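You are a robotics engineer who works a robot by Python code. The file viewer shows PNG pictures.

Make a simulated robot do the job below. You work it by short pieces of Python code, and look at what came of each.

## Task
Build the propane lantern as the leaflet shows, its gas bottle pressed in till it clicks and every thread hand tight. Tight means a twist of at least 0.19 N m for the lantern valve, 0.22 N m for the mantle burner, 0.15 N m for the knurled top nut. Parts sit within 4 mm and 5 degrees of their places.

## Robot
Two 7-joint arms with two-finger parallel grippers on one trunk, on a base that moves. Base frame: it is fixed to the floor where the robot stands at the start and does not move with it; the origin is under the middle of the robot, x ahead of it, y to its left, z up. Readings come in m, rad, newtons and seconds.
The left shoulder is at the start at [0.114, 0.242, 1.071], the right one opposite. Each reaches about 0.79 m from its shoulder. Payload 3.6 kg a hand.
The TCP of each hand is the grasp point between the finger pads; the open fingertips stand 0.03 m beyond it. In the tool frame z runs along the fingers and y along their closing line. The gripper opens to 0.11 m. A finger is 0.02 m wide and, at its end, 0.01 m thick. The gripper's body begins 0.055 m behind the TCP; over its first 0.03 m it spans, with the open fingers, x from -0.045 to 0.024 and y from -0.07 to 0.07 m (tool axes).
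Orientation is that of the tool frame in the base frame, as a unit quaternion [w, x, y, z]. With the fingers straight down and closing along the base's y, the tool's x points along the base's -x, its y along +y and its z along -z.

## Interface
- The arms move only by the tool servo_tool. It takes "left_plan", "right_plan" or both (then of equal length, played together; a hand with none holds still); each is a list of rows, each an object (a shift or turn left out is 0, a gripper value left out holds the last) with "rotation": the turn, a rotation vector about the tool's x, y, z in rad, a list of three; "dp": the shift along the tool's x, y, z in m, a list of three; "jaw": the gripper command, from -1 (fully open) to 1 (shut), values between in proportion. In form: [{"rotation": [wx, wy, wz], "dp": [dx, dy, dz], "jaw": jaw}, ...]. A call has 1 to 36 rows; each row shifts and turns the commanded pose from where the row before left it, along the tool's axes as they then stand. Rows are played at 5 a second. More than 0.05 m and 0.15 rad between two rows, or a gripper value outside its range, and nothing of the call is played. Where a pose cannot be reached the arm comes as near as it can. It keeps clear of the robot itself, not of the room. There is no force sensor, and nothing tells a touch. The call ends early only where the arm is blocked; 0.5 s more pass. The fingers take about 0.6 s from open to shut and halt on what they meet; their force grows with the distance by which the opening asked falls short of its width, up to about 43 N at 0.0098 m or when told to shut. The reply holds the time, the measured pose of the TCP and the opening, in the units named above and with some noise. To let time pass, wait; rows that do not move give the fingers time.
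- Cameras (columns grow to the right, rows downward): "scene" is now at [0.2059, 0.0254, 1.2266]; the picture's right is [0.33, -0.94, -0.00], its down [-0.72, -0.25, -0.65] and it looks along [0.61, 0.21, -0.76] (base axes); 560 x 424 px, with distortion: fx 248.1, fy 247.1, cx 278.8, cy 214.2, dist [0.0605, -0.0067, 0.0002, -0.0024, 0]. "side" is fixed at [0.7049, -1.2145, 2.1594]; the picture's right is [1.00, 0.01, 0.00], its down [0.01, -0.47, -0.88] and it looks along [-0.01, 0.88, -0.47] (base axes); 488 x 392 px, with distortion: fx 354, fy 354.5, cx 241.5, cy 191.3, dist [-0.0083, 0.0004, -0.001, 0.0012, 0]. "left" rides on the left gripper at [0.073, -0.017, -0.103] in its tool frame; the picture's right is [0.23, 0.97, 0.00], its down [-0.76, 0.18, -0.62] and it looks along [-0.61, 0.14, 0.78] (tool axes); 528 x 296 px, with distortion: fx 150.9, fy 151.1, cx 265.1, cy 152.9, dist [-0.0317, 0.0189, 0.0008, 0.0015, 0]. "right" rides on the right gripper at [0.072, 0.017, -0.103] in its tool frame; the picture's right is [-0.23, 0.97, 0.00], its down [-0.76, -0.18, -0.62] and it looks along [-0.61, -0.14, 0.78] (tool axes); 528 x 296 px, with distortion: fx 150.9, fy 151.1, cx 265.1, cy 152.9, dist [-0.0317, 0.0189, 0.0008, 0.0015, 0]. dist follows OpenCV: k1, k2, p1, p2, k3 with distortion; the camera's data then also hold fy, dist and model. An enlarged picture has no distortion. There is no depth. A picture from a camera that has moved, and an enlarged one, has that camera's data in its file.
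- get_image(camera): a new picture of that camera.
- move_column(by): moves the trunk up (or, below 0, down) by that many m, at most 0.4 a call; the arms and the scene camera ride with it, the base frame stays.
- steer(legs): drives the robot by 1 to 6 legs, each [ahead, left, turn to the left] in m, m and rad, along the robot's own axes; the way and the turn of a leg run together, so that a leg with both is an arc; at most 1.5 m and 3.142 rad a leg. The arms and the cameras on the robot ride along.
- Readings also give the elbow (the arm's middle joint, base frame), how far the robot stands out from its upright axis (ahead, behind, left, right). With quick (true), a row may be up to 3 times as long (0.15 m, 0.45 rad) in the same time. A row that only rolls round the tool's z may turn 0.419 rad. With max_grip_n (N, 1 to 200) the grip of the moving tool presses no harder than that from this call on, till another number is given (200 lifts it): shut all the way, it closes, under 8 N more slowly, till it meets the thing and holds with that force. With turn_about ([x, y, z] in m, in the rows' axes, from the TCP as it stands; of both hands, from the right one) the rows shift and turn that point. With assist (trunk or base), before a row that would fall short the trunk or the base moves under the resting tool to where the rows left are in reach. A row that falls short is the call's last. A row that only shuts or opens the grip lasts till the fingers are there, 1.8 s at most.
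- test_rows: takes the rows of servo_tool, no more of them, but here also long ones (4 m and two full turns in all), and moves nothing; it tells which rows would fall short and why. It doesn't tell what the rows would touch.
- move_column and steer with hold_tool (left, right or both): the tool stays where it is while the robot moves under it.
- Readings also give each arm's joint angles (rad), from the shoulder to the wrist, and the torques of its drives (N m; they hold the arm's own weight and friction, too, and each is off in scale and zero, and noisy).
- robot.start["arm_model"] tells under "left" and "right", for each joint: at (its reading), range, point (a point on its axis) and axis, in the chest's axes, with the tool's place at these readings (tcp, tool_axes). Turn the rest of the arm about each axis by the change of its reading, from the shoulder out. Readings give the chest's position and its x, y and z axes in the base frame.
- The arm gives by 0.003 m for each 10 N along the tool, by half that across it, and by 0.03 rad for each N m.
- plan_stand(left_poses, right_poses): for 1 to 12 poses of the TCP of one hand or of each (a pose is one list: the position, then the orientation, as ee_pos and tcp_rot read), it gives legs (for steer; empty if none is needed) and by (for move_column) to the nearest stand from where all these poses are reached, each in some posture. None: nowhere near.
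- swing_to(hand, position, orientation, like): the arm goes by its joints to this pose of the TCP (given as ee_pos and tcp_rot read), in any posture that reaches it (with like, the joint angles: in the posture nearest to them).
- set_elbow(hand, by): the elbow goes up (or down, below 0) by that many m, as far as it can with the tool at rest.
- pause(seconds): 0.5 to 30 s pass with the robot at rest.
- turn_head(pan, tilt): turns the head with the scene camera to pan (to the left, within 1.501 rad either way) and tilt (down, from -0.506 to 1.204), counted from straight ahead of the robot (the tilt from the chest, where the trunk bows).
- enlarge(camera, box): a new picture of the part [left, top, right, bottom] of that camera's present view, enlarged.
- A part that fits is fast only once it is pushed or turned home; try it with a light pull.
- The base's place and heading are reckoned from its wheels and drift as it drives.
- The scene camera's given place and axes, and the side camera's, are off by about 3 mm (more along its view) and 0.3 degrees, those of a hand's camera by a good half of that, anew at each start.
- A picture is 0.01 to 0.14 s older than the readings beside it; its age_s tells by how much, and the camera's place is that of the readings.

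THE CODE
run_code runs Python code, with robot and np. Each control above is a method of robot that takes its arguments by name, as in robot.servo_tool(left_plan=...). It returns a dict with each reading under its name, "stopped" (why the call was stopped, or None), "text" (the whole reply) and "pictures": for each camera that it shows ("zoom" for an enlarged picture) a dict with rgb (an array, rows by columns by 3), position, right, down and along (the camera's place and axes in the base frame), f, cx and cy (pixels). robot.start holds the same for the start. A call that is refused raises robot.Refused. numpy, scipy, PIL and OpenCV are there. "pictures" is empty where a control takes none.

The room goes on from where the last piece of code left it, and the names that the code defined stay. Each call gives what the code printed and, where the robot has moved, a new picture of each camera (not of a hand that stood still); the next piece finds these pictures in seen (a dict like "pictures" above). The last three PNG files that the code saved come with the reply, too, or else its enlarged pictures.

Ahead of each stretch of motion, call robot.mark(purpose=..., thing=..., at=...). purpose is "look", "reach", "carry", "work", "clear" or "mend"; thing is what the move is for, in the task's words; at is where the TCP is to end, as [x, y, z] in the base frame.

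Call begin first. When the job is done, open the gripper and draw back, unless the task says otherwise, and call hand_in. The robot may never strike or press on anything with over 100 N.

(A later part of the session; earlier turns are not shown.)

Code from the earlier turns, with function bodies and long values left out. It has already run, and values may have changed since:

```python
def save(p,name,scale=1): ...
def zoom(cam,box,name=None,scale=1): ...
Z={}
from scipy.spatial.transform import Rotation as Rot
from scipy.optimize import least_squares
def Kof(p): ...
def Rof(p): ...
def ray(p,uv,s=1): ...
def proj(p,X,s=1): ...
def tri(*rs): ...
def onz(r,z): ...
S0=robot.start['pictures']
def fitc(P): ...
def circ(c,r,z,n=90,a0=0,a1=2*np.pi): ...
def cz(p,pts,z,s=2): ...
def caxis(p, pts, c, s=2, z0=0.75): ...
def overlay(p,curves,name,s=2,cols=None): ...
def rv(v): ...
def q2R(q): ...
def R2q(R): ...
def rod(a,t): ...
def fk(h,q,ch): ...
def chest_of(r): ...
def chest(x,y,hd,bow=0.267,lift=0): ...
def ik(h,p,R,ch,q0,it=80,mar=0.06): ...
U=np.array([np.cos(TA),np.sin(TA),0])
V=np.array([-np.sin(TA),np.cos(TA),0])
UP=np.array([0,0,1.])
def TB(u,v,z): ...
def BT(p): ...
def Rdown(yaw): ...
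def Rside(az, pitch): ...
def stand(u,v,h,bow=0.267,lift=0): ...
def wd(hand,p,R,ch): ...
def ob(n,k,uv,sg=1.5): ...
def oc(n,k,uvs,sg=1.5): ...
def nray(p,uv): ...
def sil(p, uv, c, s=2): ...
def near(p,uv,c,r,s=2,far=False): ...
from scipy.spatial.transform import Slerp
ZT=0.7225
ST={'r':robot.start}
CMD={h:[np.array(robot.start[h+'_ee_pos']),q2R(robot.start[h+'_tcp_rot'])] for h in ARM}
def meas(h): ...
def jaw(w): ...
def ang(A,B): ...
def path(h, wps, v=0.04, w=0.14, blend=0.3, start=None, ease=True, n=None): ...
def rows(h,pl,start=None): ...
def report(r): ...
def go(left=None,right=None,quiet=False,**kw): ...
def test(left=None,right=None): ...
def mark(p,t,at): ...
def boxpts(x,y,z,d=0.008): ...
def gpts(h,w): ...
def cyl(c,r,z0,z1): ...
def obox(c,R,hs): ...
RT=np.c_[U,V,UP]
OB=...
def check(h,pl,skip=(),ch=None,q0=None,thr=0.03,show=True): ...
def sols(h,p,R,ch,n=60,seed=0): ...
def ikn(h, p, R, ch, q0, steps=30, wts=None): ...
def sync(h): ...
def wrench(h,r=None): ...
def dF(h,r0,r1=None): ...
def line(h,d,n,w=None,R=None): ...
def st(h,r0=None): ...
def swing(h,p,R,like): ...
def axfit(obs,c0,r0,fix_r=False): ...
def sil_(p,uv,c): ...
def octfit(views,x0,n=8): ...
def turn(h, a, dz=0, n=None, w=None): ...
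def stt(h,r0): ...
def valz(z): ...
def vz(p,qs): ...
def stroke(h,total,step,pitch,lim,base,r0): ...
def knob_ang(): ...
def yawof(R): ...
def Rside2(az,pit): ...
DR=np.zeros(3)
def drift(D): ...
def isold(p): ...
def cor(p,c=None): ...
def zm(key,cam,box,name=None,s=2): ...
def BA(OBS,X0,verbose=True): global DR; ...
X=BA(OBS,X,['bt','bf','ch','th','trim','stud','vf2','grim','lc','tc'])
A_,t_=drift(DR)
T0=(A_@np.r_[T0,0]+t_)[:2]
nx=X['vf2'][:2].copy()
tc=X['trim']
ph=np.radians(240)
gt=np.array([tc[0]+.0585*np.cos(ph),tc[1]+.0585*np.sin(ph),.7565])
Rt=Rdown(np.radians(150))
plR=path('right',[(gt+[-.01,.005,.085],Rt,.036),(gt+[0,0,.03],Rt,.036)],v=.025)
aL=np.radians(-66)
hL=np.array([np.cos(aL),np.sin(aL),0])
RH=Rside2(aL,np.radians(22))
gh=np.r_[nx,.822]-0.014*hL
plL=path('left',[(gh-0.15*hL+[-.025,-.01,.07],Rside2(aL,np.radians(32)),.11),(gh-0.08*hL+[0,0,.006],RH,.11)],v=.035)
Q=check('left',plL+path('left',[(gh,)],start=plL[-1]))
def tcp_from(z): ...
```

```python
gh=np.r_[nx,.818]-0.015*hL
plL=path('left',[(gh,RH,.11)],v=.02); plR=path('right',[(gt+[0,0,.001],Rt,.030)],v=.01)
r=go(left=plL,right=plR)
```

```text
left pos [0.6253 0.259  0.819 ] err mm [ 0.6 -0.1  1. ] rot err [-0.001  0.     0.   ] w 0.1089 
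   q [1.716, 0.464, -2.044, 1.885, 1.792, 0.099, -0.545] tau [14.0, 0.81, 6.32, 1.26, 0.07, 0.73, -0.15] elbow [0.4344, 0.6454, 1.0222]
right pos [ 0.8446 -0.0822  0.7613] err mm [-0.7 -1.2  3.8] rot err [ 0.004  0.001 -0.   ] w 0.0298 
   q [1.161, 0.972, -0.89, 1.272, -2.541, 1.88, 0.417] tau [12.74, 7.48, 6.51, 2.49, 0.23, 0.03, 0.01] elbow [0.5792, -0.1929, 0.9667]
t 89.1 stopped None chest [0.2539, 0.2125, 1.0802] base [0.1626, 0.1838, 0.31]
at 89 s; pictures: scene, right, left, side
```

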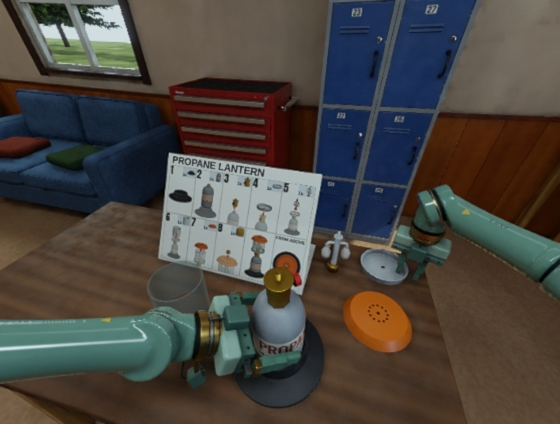

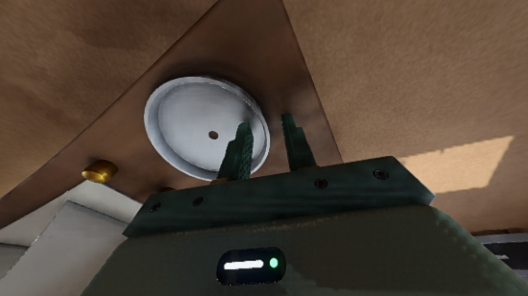

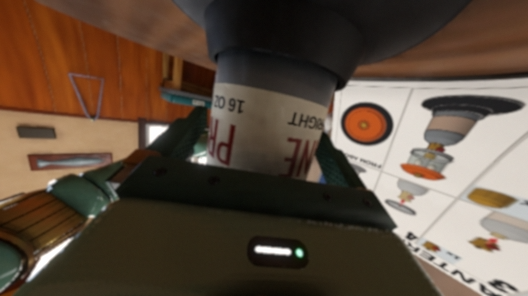

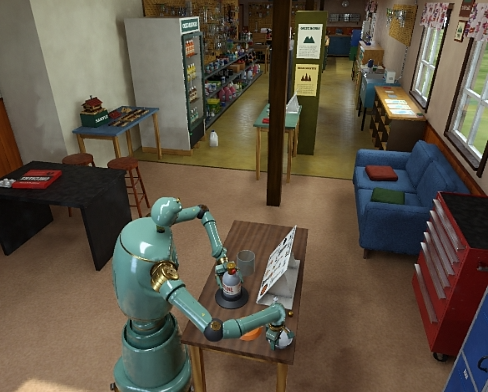

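```python
sync('right')
plR=[(gt,Rt,.024),(gt,Rt,.024),(gt,Rt,0.0)]
plL=[(gh,RH,.11),(gh,RH,.11),(gh,RH,0.0)]
r=go(left=plL,right=plR)
zm('r17','right',[100,40,360,186],'a.png')
zm('c20','scene',[245,255,315,308],'b.png')
```

```text
left pos [0.6257 0.2588 0.8192] err mm [ 1.  -0.3  1.2] rot err [0.001 0.    0.002] w 0.0946 
   q [1.719, 0.463, -2.046, 1.883, 1.796, 0.101, -0.545] tau [12.65, -0.32, 5.32, 1.76, 0.04, 0.2, -0.05] elbow [0.4361, 0.648, 1.0192]
right pos [ 0.8451 -0.0804  0.7547] err mm [-0.2  0.6 -1.8] rot err [-0.001 -0.002  0.002] w 0.0041 
   q [1.157, 0.962, -0.892, 1.264, -2.545, 1.868, 0.419] tau [11.92, 8.35, 5.64, 2.21, -0.01, 0.1, 0.04] elbow [0.5789, -0.1922, 0.9613]
t 90.5 stopped None chest [0.2539, 0.2126, 1.0802] base [0.1626, 0.1838, 0.31]
at 91 s; pictures: scene, right, left, side, a.png, b.png
```

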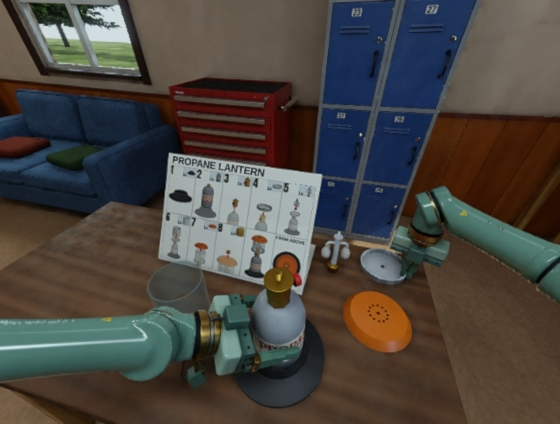

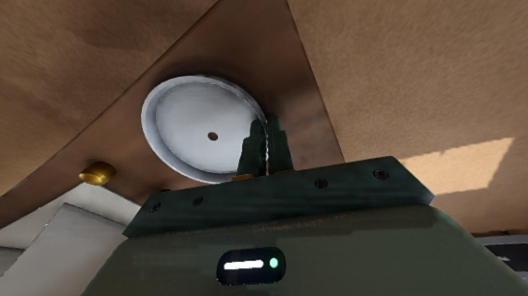

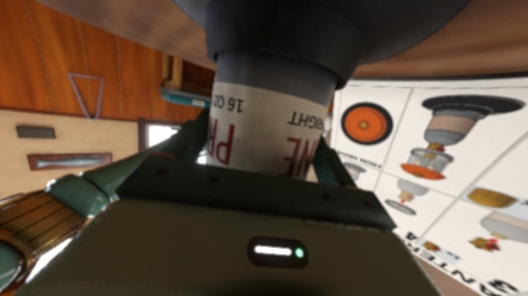

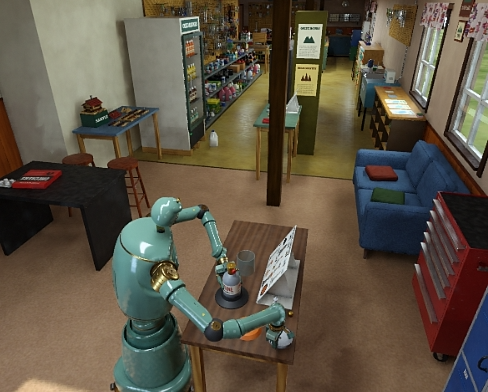

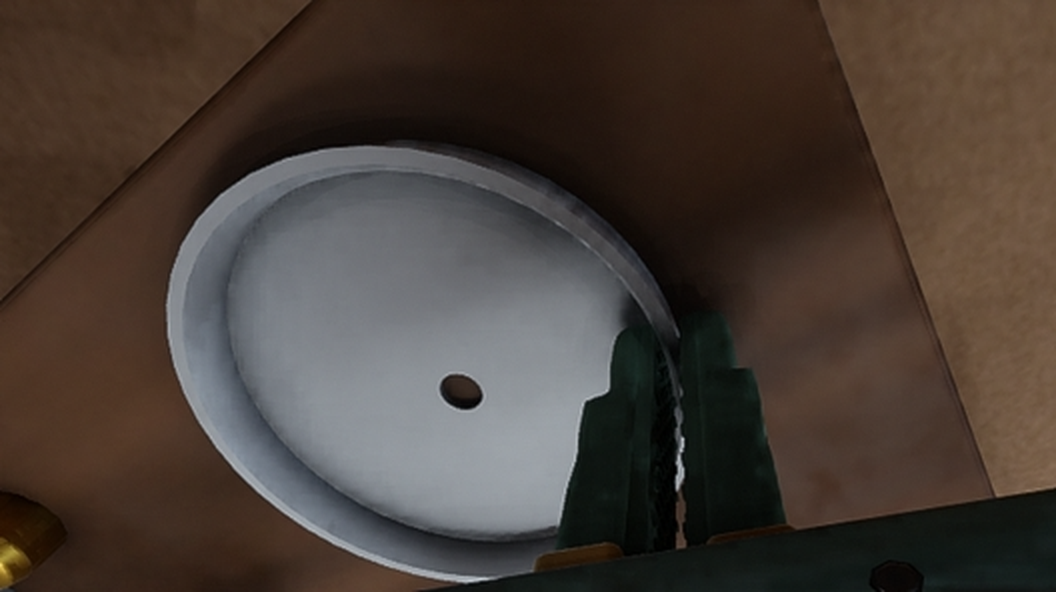

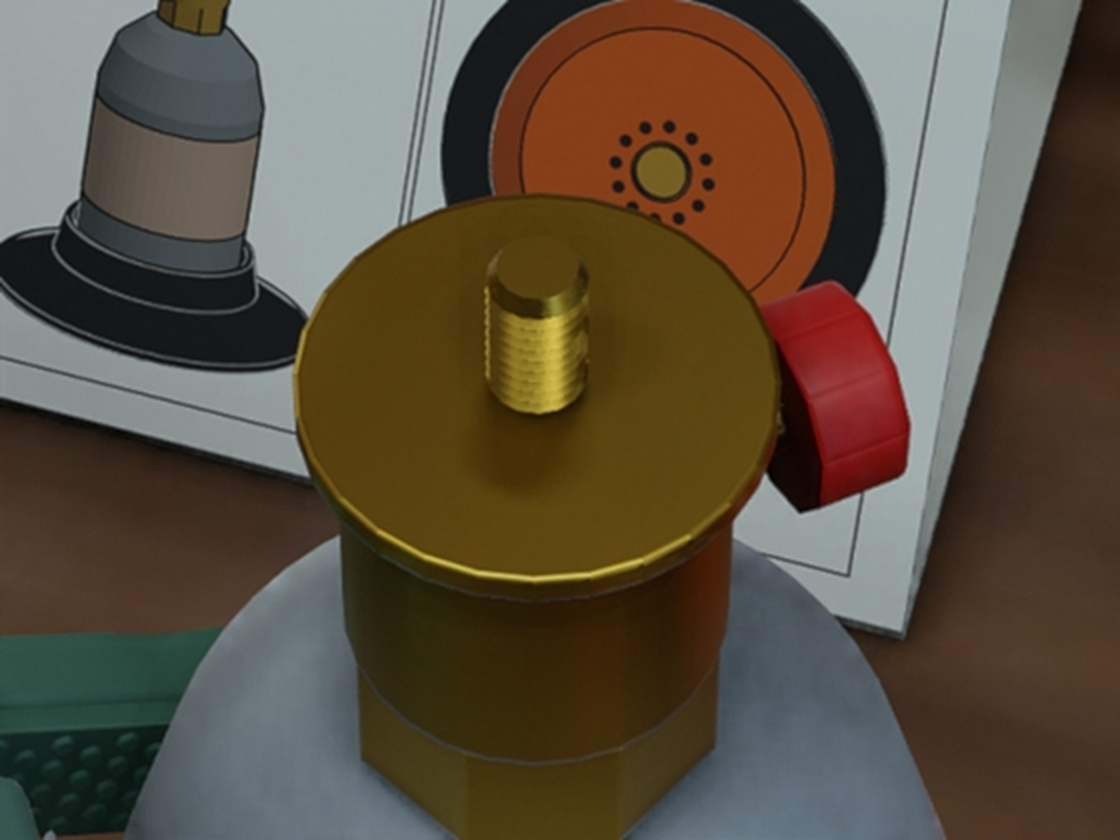

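```python
p,R=meas('right'); hw=onz(ray(cor(Z['r17']),(461,391),2),.7238); ht=R.T@(hw-p); print(hw,ht)
Rp=Rdown(np.radians(160)); hov=np.r_[nx,.9574+.010]-Rp@ht; print(hov)
pl=path('right',[(gt+[-.01,-.005,.06],Rt),(np.array([.76,-.03,.92]),),(hov+[.01,-.06,.02],Rp),(hov+[0,0,.008],Rp,None,.6),(hov,Rp,None,.4)],v=.04)
check('right',pl,skip=['tray'])
T=np.concatenate([circ([0,-.059],.061,.03,30),circ([0,-.059],.061,.016,30)])
print({o:round(min(f(T@R_.T+p_).min() for p_,R_,_ in pl),3) for o,f in OB.items() if o in('burner','burnertop','leaflet','valve','stud','cap','bottle')})
mark('carry','globe tray',hov-[0,0,.024])
r=go(right=pl)
zm('r18','right',[100,40,360,186],'a.png')
zm('c21','scene',[225,215,335,310],'b.png')
zm('s9','side',[212,245,254,285],'c.png')
```

```text
[ 0.8773 -0.0311  0.7238] [ 0.0032 -0.0587  0.0309]
[0.6077 0.1913 0.9983]
right 17 rows; ik err 0.0 q end [ 1.72  0.55 -1.02  2.09 -2.63  2.78  1.  ] elbow [ 0.6553 -0.0606  1.0539] 
  near: {('fing', 'table'): (0.0167, 0), ('fing', 'valve'): (0.0278, 16)}
{'cap': np.float64(0.033), 'burner': np.float64(0.027), 'leaflet': np.float64(0.09), 'bottle': np.float64(0.073), 'valve': np.float64(0.024), 'stud': np.float64(0.025), 'burnertop': np.float64(0.045)}
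left pos [0.6256 0.2587 0.8192] err mm [ 0.9 -0.4  1.2] rot err [0.001 0.    0.002] w 0.0946 
   q [1.735, 0.456, -2.068, 1.883, 1.751, 0.126, -0.501] tau [12.03, -0.65, 5.02, 2.08, 0.07, 0.18, -0.12] elbow [0.4366, 0.6468, 1.0265]
right pos [0.6069 0.1928 0.9966] err mm [-0.8  1.5 -1.7] rot err [ 0.003 -0.009 -0.001] w 0.0038 
   q [1.84, 0.602, -1.176, 2.107, -2.321, 2.461, 1.246] tau [11.66, -0.19, 5.21, -0.93, 0.31, -0.07, -0.05] elbow [0.6519, -0.0744, 1.079]
t 94.2 stopped None chest [0.2539, 0.2123, 1.0802] base [0.1626, 0.1837, 0.31]
at 94 s; pictures: scene, right, side, a.png, b.png, c.png
```

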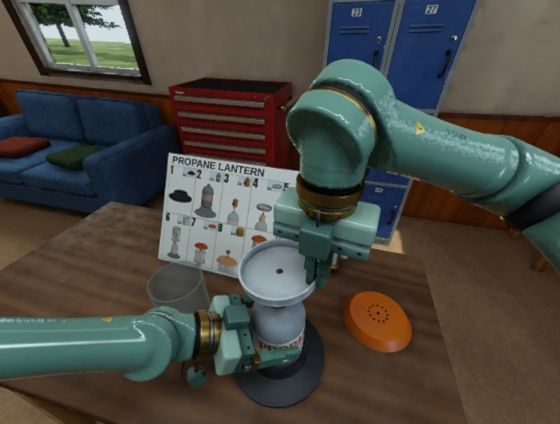

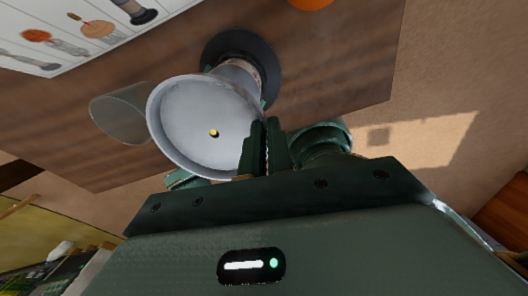

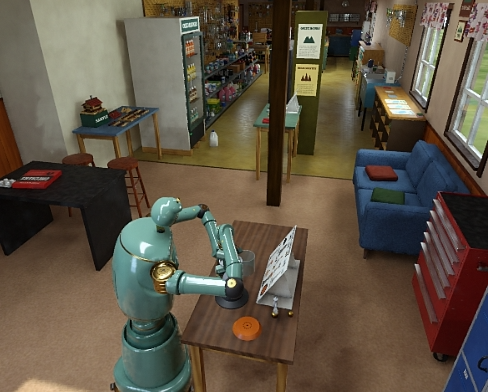

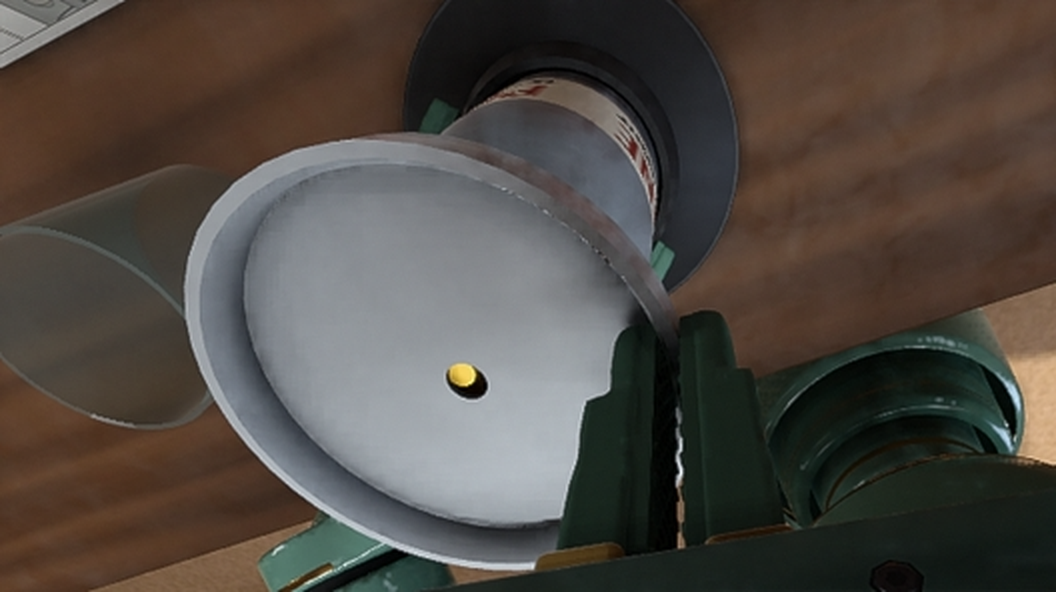

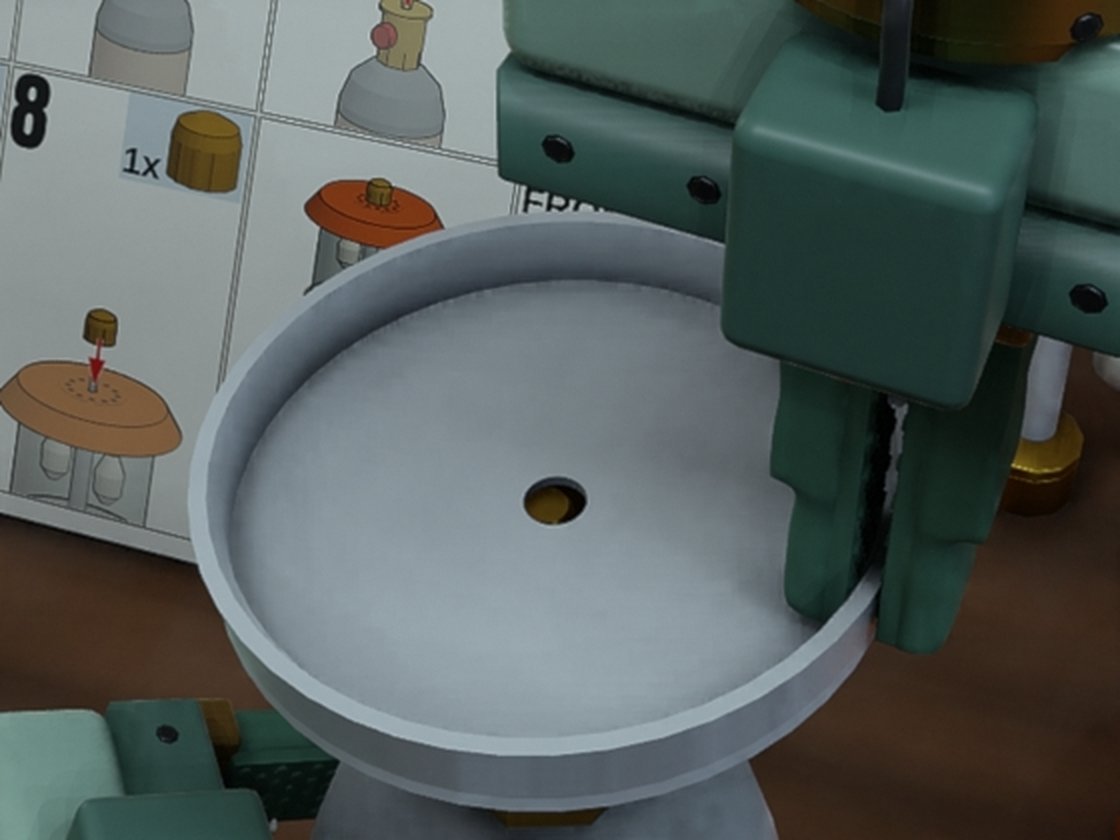

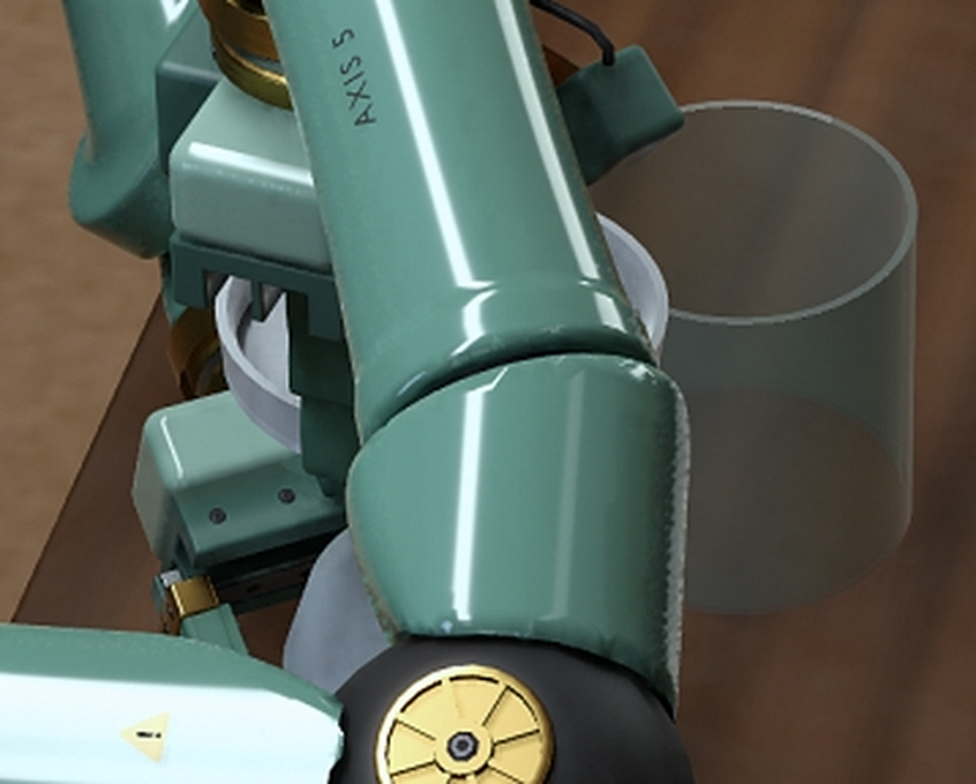

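```python
zm('r19','right',[190,118,240,148],'a.png'); zm('c22','scene',[262,258,298,285],'b.png')
def circ3(views,x0,r=None):
    # x: centre, tilt about x and y, radius
    def f(x):
        n=rv([x[3],x[4],0])@UP; out=[]
        for p,qs in views:
            for q in qs:
                o,v=ray(cor(p),q,2); P=o+v*((x[:3]-o)@n)/(v@n); out.append(np.linalg.norm(P-x[:3])-(r or x[5]))
        return out+[1e-4*(x[5]-x0[5])]
    s=least_squares(f,x0,x_scale=[1e-3]*3+[.02,.02,1e-3]); return s.x,np.sqrt(np.mean(s.fun**2))
print(tri(ray(cor(Z['r18']),(467,381),2),ray(cor(Z['c21']),(555,501),2)),tri(ray(cor(Z['r18']),(462,375),2),ray(cor(Z['c21']),(548,507),2)))
print(circ3([(Z['c21'],[(189,495),(215,400),(305,293),(440,232),(580,216),(700,235),(228,625),(310,706),(430,748),(530,755),(680,730),(800,670),(870,600)]),(Z['r18'],[(185,295),(205,215),(270,160),(360,139),(460,153),(540,192),(620,255),(215,400),(290,490),(380,545),(480,569)])],[.63,.245,.975,0,0,.0607]))
```

```text
(array([0.6284, 0.2442, 0.9615]), [0.0006, 0.0006]) (array([0.6296, 0.2456, 0.9587]), [0.0008, 0.0008])
(array([ 0.6281,  0.2456,  0.9741, -0.0494,  0.0164,  0.0601]), np.float64(0.000705865220600414))
at 94 s; pictures: a.png, b.png
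```

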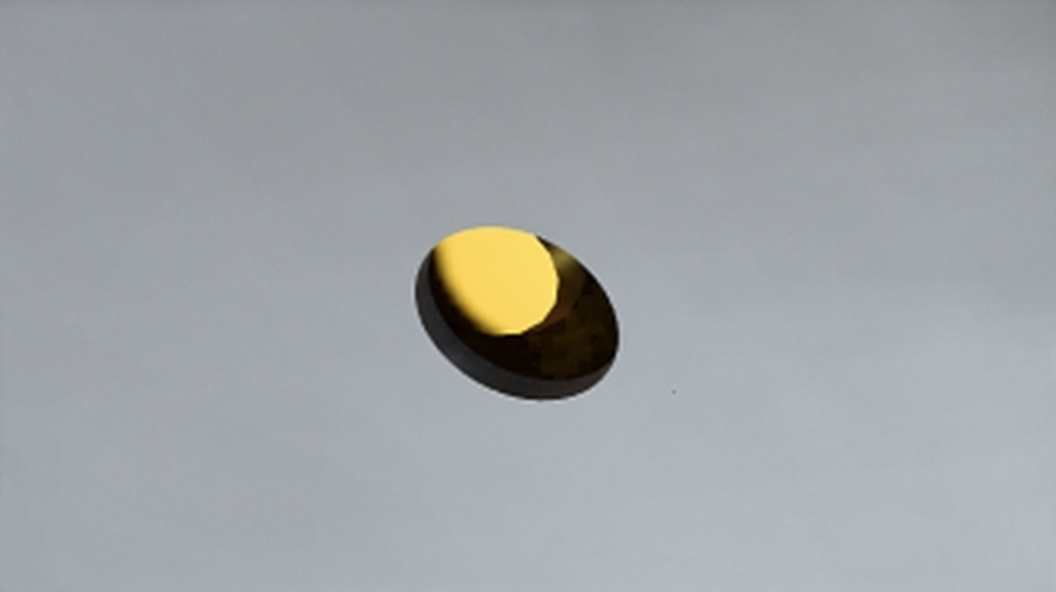

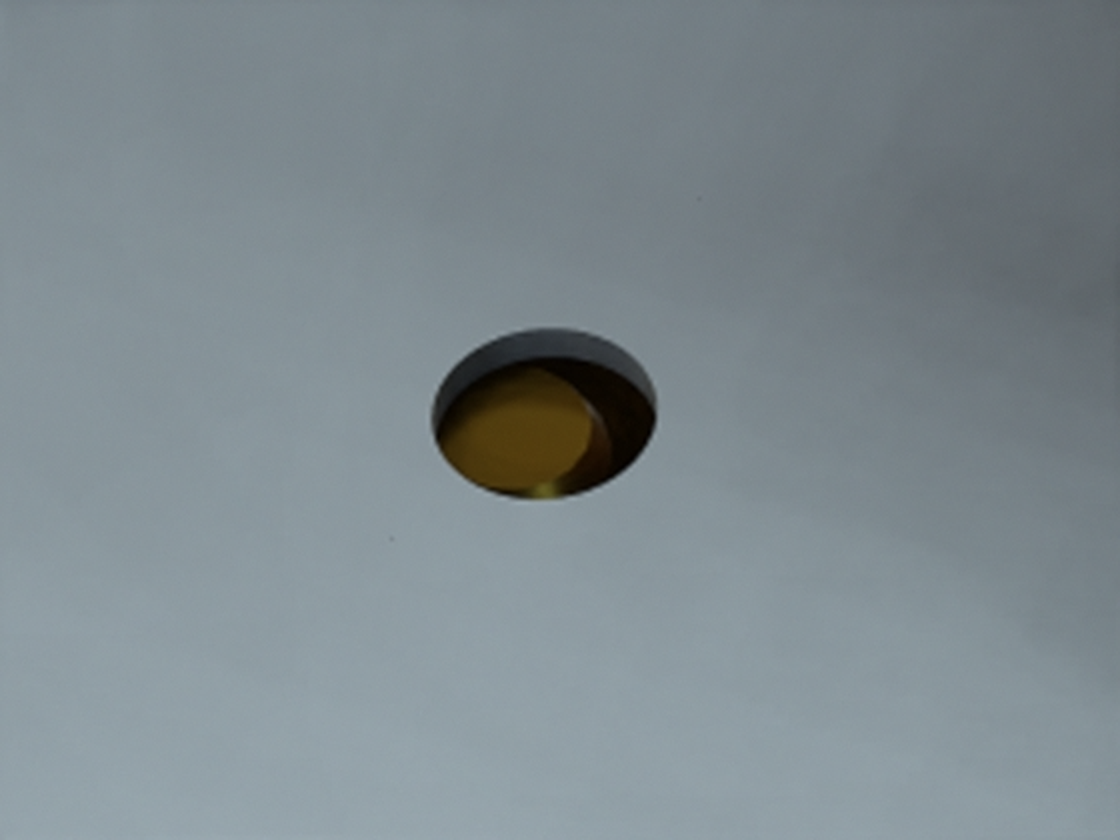

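```python
H,_=tri(ray(cor(Z['r19']),(517,313),2),ray(cor(Z['c22']),(544,414),2)); Sd,e=tri(ray(cor(Z['r19']),(493,272),2),ray(cor(Z['c22']),(513,427),2)); print(H,Sd,e)
p,R=meas('right'); ht=R.T@(H-p)
Rc=rv([0.045,-0.015,0])@R
sync('right')
dxy=np.r_[(Sd-H)[:2],0]
p1=H+dxy+[0,0,.0005]-Rc@ht
rr=ST['r']
go(right=[((p+p1)/2,Slerp([0,1],Rot.from_matrix([R,Rc]))(.5).as_matrix(),0.0),(p1,Rc,0.0),(p1-[0,0,.002],Rc,0.0),(p1-[0,0,.005],Rc,0.0),(p1-[0,0,.008],Rc,0.0)],quiet=True); st('right',rr)
zm('r19','right',[190,118,240,148],'a.png'); zm('c22','scene',[225,225,335,320],'b.png')
```

```text
[0.6283 0.2442 0.9617] [0.63   0.2457 0.9586] [0.0005, 0.0005]
cmd z 0.9864 pos [0.6092 0.1924 0.9856] err [ 1.1 -0.4 -0.8] rot [-0.012  0.007 -0.   ] w 0.0034 F [-0.5 -2.2  4.4] [12.93, 0.06, 6.24, -0.72, 0.4, 0.31, -0.08] None
at 96 s; pictures: scene, right, side, a.png, b.png
```

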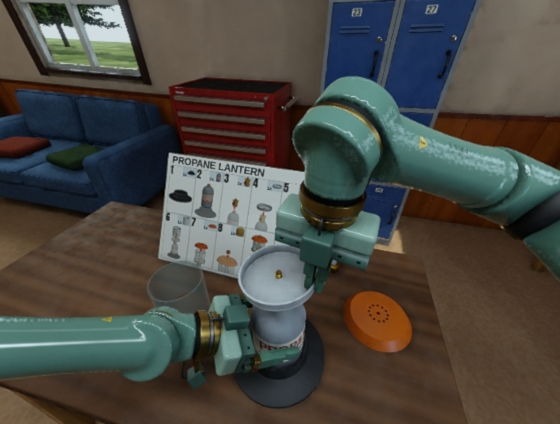

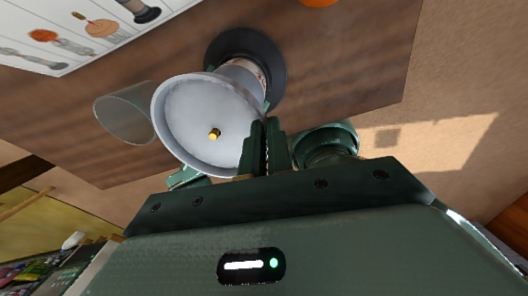

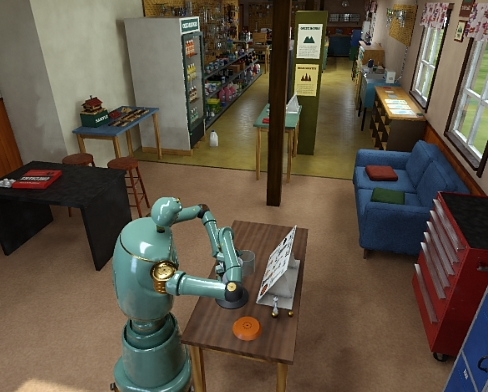

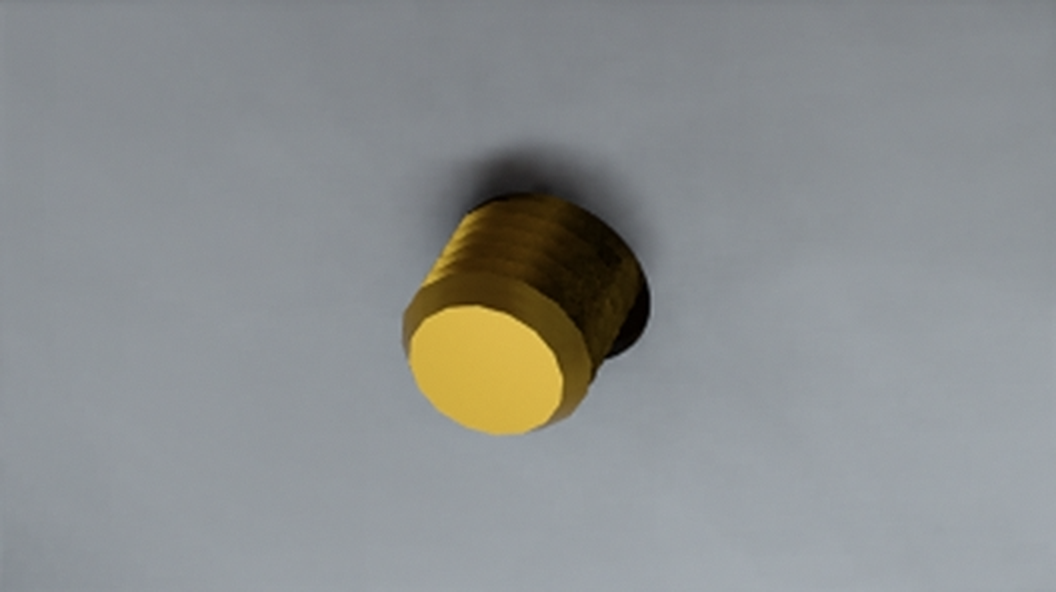

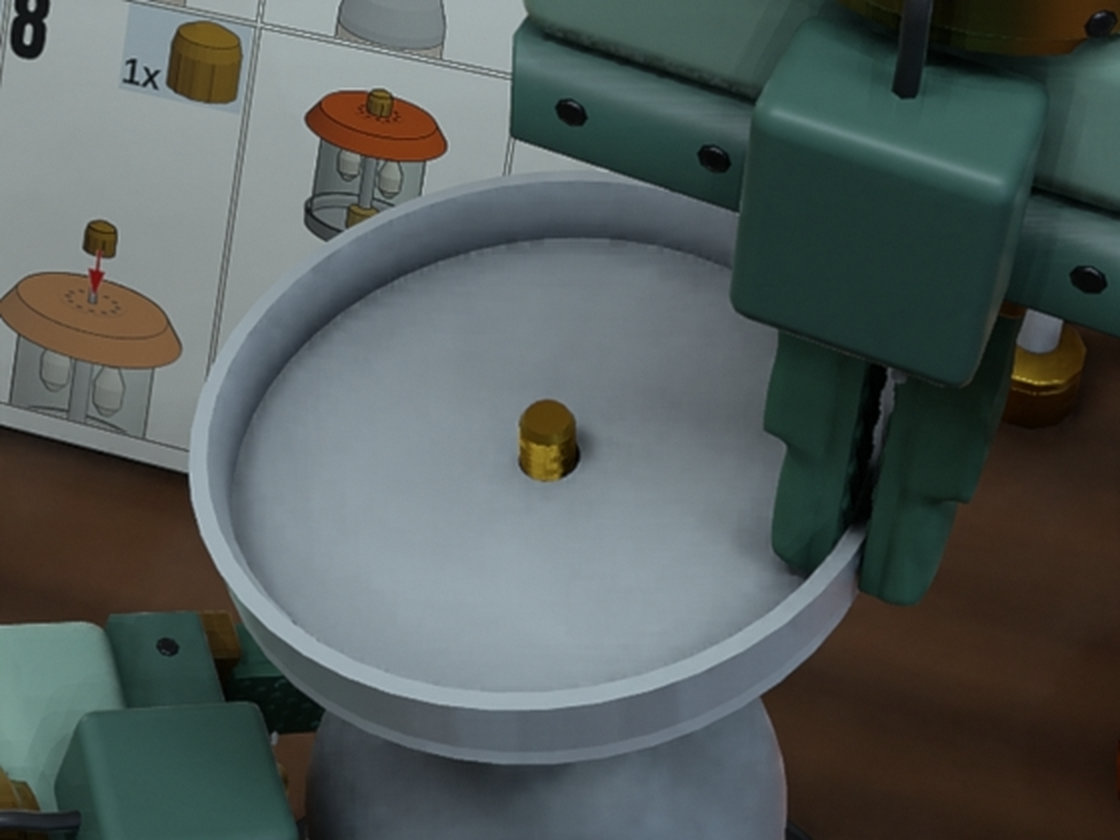

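```python
go(right=line('right',[0,0,-.008],3),quiet=True); st('right',rr)
p,R=CMD['right']
mark('clear','globe tray',p+[0,0,.04])
r=go(right=[(p,R,0.022),(p+[0,0,.008],R,0.022),(p+[0,0,.028],R,0.026),(p+[.002,-.006,.045],R,0.03)])
zm('r19','right',[130,50,300,170],'a.png'); zm('c22','scene',[225,225,335,320],'b.png')
```

```text
cmd z 0.9784 pos [0.608  0.1935 0.9778] err [-0.1  0.7 -0.6] rot [-0.002  0.005 -0.   ] w 0.0041 F [ 1.5 -2.3  0.4] [11.65, 1.25, 5.54, -0.14, 0.16, -0.06, -0.07] None
left pos [0.6255 0.2588 0.8192] err mm [ 0.8 -0.3  1.2] rot err [0.001 0.    0.002] w 0.0946 
   q [1.738, 0.454, -2.072, 1.883, 1.754, 0.129, -0.503] tau [12.1, 0.16, 4.96, 1.16, -0.05, 0.35, -0.25] elbow [0.4345, 0.6461, 1.0271]
right pos [0.6095 0.1862 1.0226] err mm [-0.6 -0.6 -0.8] rot err [-0.008  0.008  0.002] w 0.0297 
   q [1.887, 0.628, -1.138, 2.093, -2.278, 2.464, 1.222] tau [12.6, 0.22, 6.1, -1.53, 0.23, 0.01, 0.05] elbow [0.6515, -0.0817, 1.0992]
t 98.1 stopped None chest [0.2539, 0.2125, 1.0802] base [0.1626, 0.1838, 0.31]
at 98 s; pictures: scene, right, side, a.png, b.png
```

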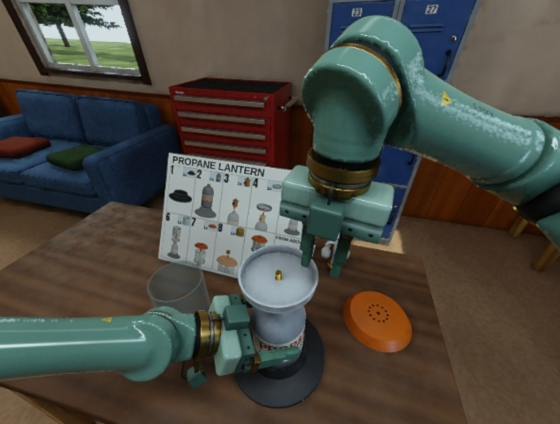

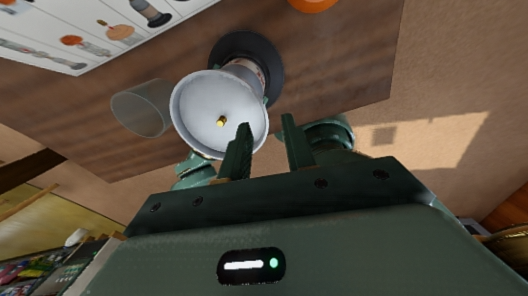

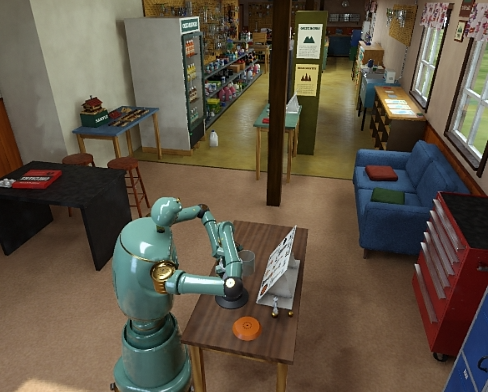

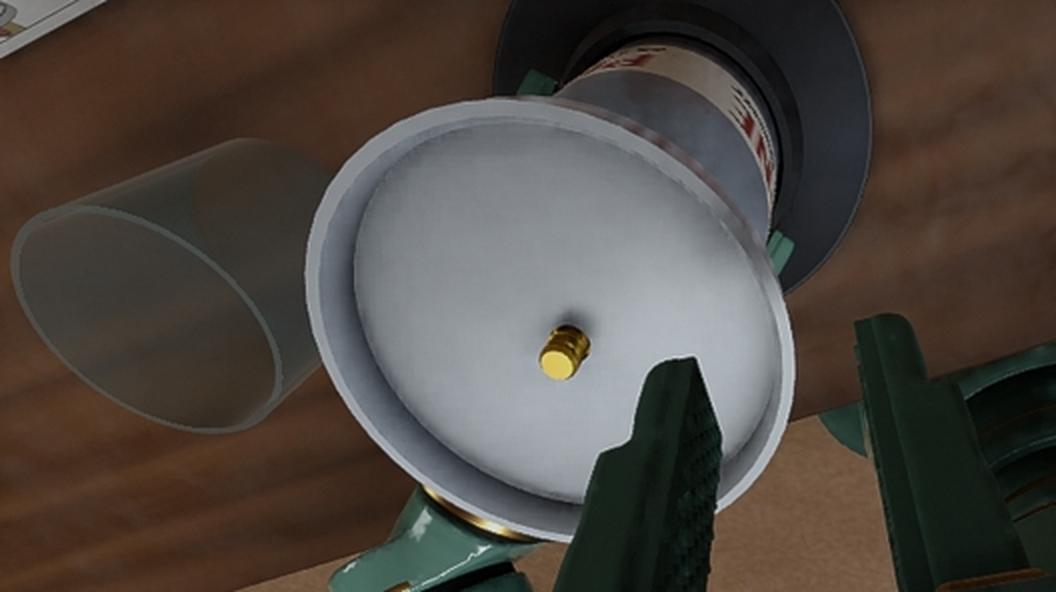

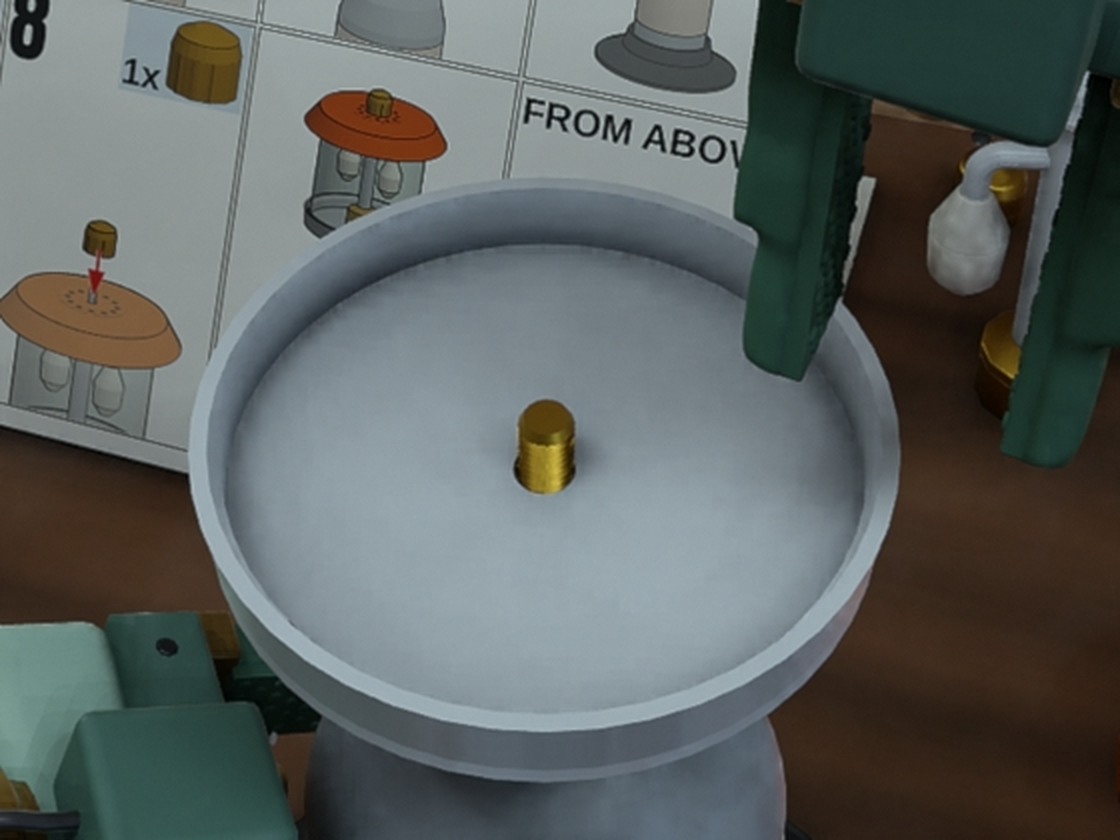

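```python
print(circ3([(Z['c22'],[(189,460),(215,360),(300,258),(420,196),(545,177),(690,205),(860,335),(900,460),(860,590),(740,690),(545,732),(380,703),(250,610)]),(Z['r19'],[(305,275),(330,180),(400,122),(505,97),(600,120),(690,175),(795,370),(765,465),(340,410),(420,485),(530,538)])],[.63,.245,.957,0,0,.0607]))
print(tri(ray(cor(Z['r19']),(556,365),2),ray(cor(Z['c22']),(546,418),2)))
OB['tray']=cyl(nx,.061,.941,.957)
lc=BT(X['lc']); d=np.array([.152,.265]); L=np.linalg.norm(d); d/=L; print(lc,BT(X['bf']))
tp=tri(ray(cor(S0['scene']),(319,64)),ray(cor(Z['t1']),(662,283),2))[0]; print(BT(tp))
OB['leaflet']=obox(TB(lc[0]+d[0]*L/2,lc[1]+.212,ZT+d[1]*L/2),np.c_[d[0]*U+d[1]*UP,V,np.cross(d[0]*U+d[1]*UP,V)],np.array([L/2,.214,.004]))
OB['leafback']=obox(TB(lc[0]+.13,lc[1]+.212,ZT+.06),RT,np.array([.045,.145,.06]))
gb=np.array([0.8598,0.1092,0.857]); Rb=Rdown(np.radians(82))
pl=path('right',[(np.array([.70,.09,1.01]),Rdown(np.radians(135))),(gb+[-.025,-.035,.075],Rb,.045),(gb+[0,0,.035],Rb,.045,.7)],v=.04)
Q=check('right',pl+[(gb,Rb,.045)],skip=['burnertop'],thr=.04); test(right=pl+[(gb,Rb,.045)])
```

```text
(array([ 0.629 ,  0.2462,  0.9587,  0.0284, -0.0075,  0.06  ]), np.float64(0.0010418063518628847))
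(array([0.63  , 0.2461, 0.9585]), [0.0008, 0.0008])
[0.3167 0.3082 0.7234] [0.4275 0.2434 0.8401]
[0.4667 0.3041 0.986 ]
right 16 rows; ik err 0.0002 q end [ 1.55  0.61 -1.12  1.2  -2.65  2.17  1.78] elbow [ 0.6451 -0.0809  1.0071] 
  near: {('fing', 'tray'): (0.0333, 1), ('body', 'leaflet'): (0.0115, 14), ('fing', 'burner'): (0.003, 15)}
16 rows: every row is in reach
at 98 s; pictures: scene, side
```

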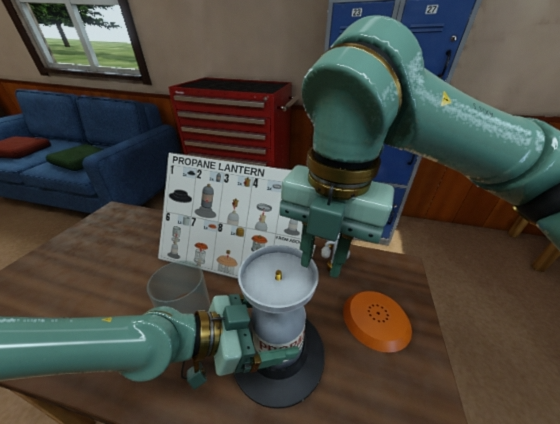

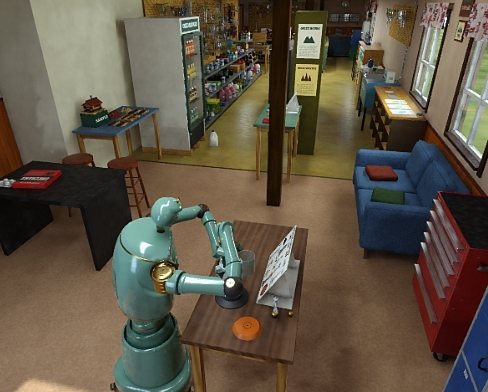

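```python
pl=path('right',[(np.array([.70,.09,1.01]),Rdown(np.radians(135))),(gb+[-.03,-.035,.06],Rb,.045),(gb+[0,0,.028],Rb,.045,.6)],v=.04)
check('right',pl,skip=['burnertop'])
mark('reach','mantle burner',gb)
r=go(right=pl)
zm('r20','right',[200,60,330,170],'a.png'); zm('c23','scene',[300,185,380,285],'b.png'); zm('s10','side',[255,275,305,325],'c.png')
```

```text
right 15 rows; ik err 0.0002 q end [ 1.62  0.62 -1.14  1.21 -2.64  2.22  1.75] elbow [ 0.648  -0.0816  1.0237] 
  near: {('body', 'leaflet'): (0.0115, 14)}
left pos [0.6254 0.2588 0.8192] err mm [ 0.7 -0.3  1.2] rot err [-0.001  0.     0.   ] w 0.0946 
   q [1.724, 0.457, -2.059, 1.878, 1.74, 0.117, -0.492] tau [11.99, 1.04, 4.86, -0.1, 0.03, 0.53, -0.26] elbow [0.4359, 0.6461, 1.0243]
right pos [0.8596 0.1091 0.8827] err mm [-0.2 -0.1 -2.3] rot err [-0.009  0.011  0.002] w 0.0452 
   q [1.662, 0.628, -1.257, 1.192, -2.52, 2.138, 1.808] tau [17.31, 1.95, 6.57, 1.89, 0.2, 0.06, 0.05] elbow [0.6526, -0.0794, 1.0349]
t 101.4 stopped None chest [0.254, 0.2118, 1.0818] base [0.1626, 0.1838, 0.31]
at 101 s; pictures: scene, right, side, a.png, b.png, c.png
```

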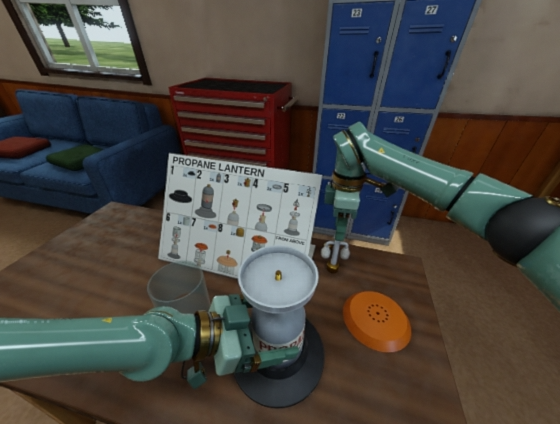

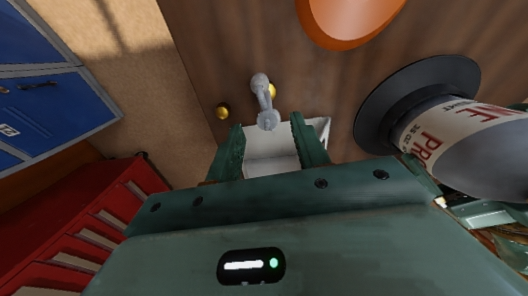

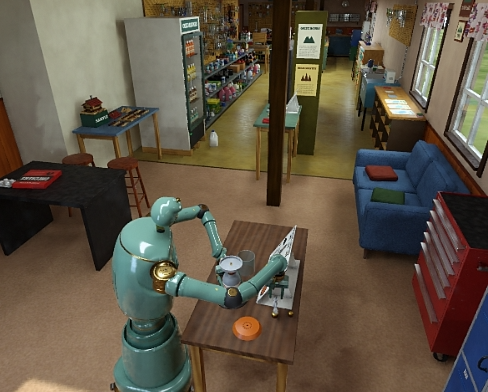

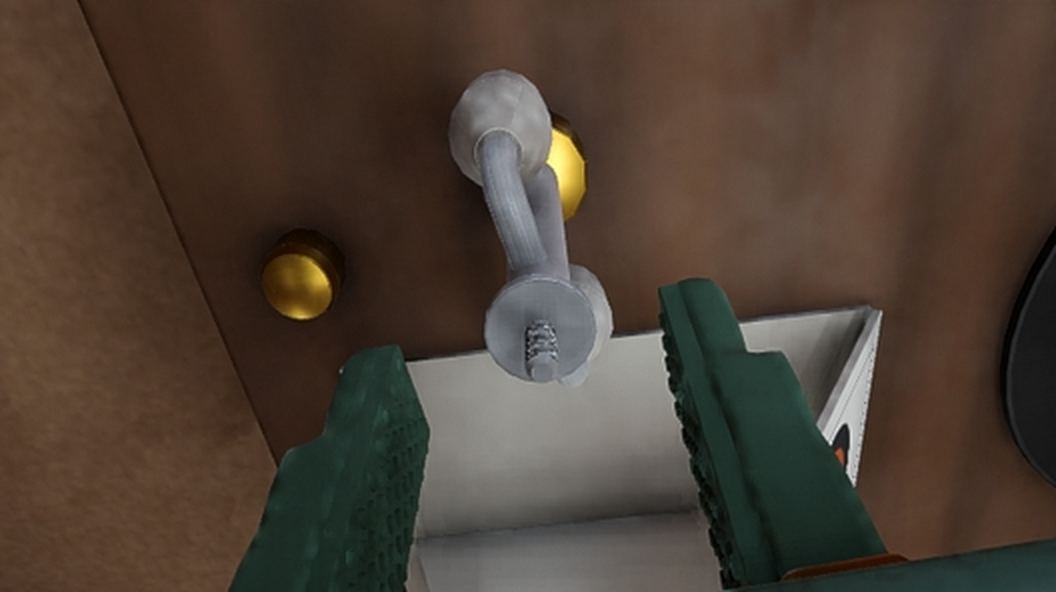

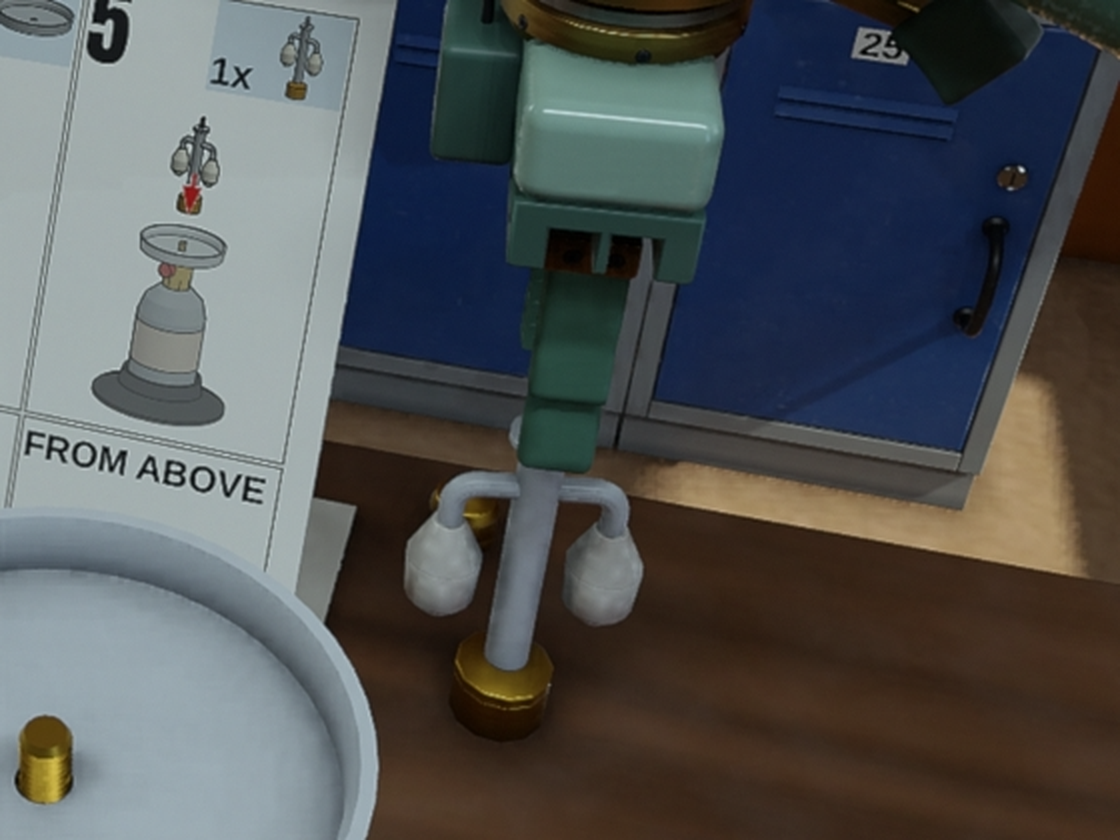

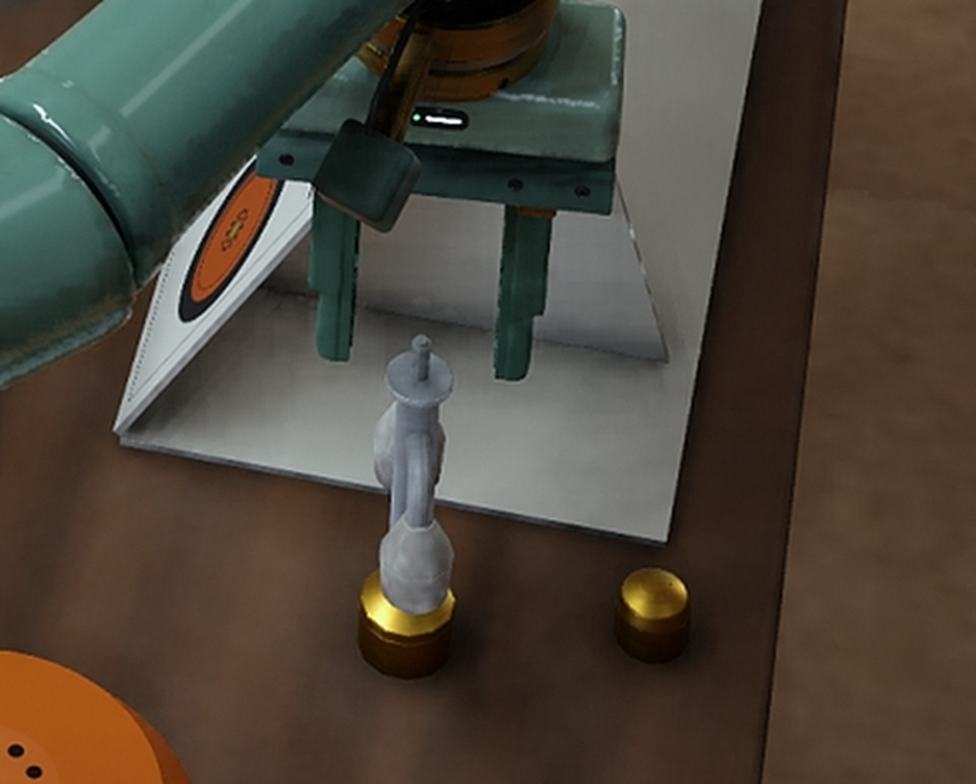

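```python
print(proj(cor(Z['r20']),[X['bf'],X['bt']],2), onz(ray(cor(Z['r20']),(540,327),2),.8401), onz(ray(cor(Z['r20']),(542,370),2),.8564))
print('nut',tri(ray(cor(Z['r20']),(298,287),2),ray(cor(Z['s10']),(653,593),2),ray(cor(Z['r16']),(55,489),2)))
sync('right')
gb=np.array([0.8598,0.1092,0.857])
pl=path('right',[(gb,Rb,.034)],v=.012)
r=go(right=pl)
```

```text
[[534.6405 334.5463]
 [537.7814 375.4129]] [0.8584 0.108  0.8401] [0.8585 0.1085 0.8564]
nut (array([0.9415, 0.1125, 0.7409]), [0.0004, 0.0002, 0.0006])
left pos [0.6254 0.2588 0.8192] err mm [ 0.7 -0.3  1.2] rot err [-0.001  0.     0.   ] w 0.0946 
   q [1.723, 0.457, -2.058, 1.878, 1.738, 0.115, -0.49] tau [12.53, 0.93, 4.69, 0.39, 0.18, 0.31, -0.11] elbow [0.4388, 0.6479, 1.0248]
right pos [0.8604 0.1096 0.8574] err mm [0.6 0.4 0.4] rot err [-0.001  0.002  0.002] w 0.0348 
   q [1.6, 0.63, -1.232, 1.196, -2.522, 2.072, 1.838] tau [16.52, 2.13, 6.9, 2.6, 0.22, 0.04, 0.03] elbow [0.6448, -0.084, 1.0195]
t 102.7 stopped None chest [0.2541, 0.2118, 1.0818] base [0.1626, 0.1838, 0.31]
at 103 s; pictures: scene, right, side
```

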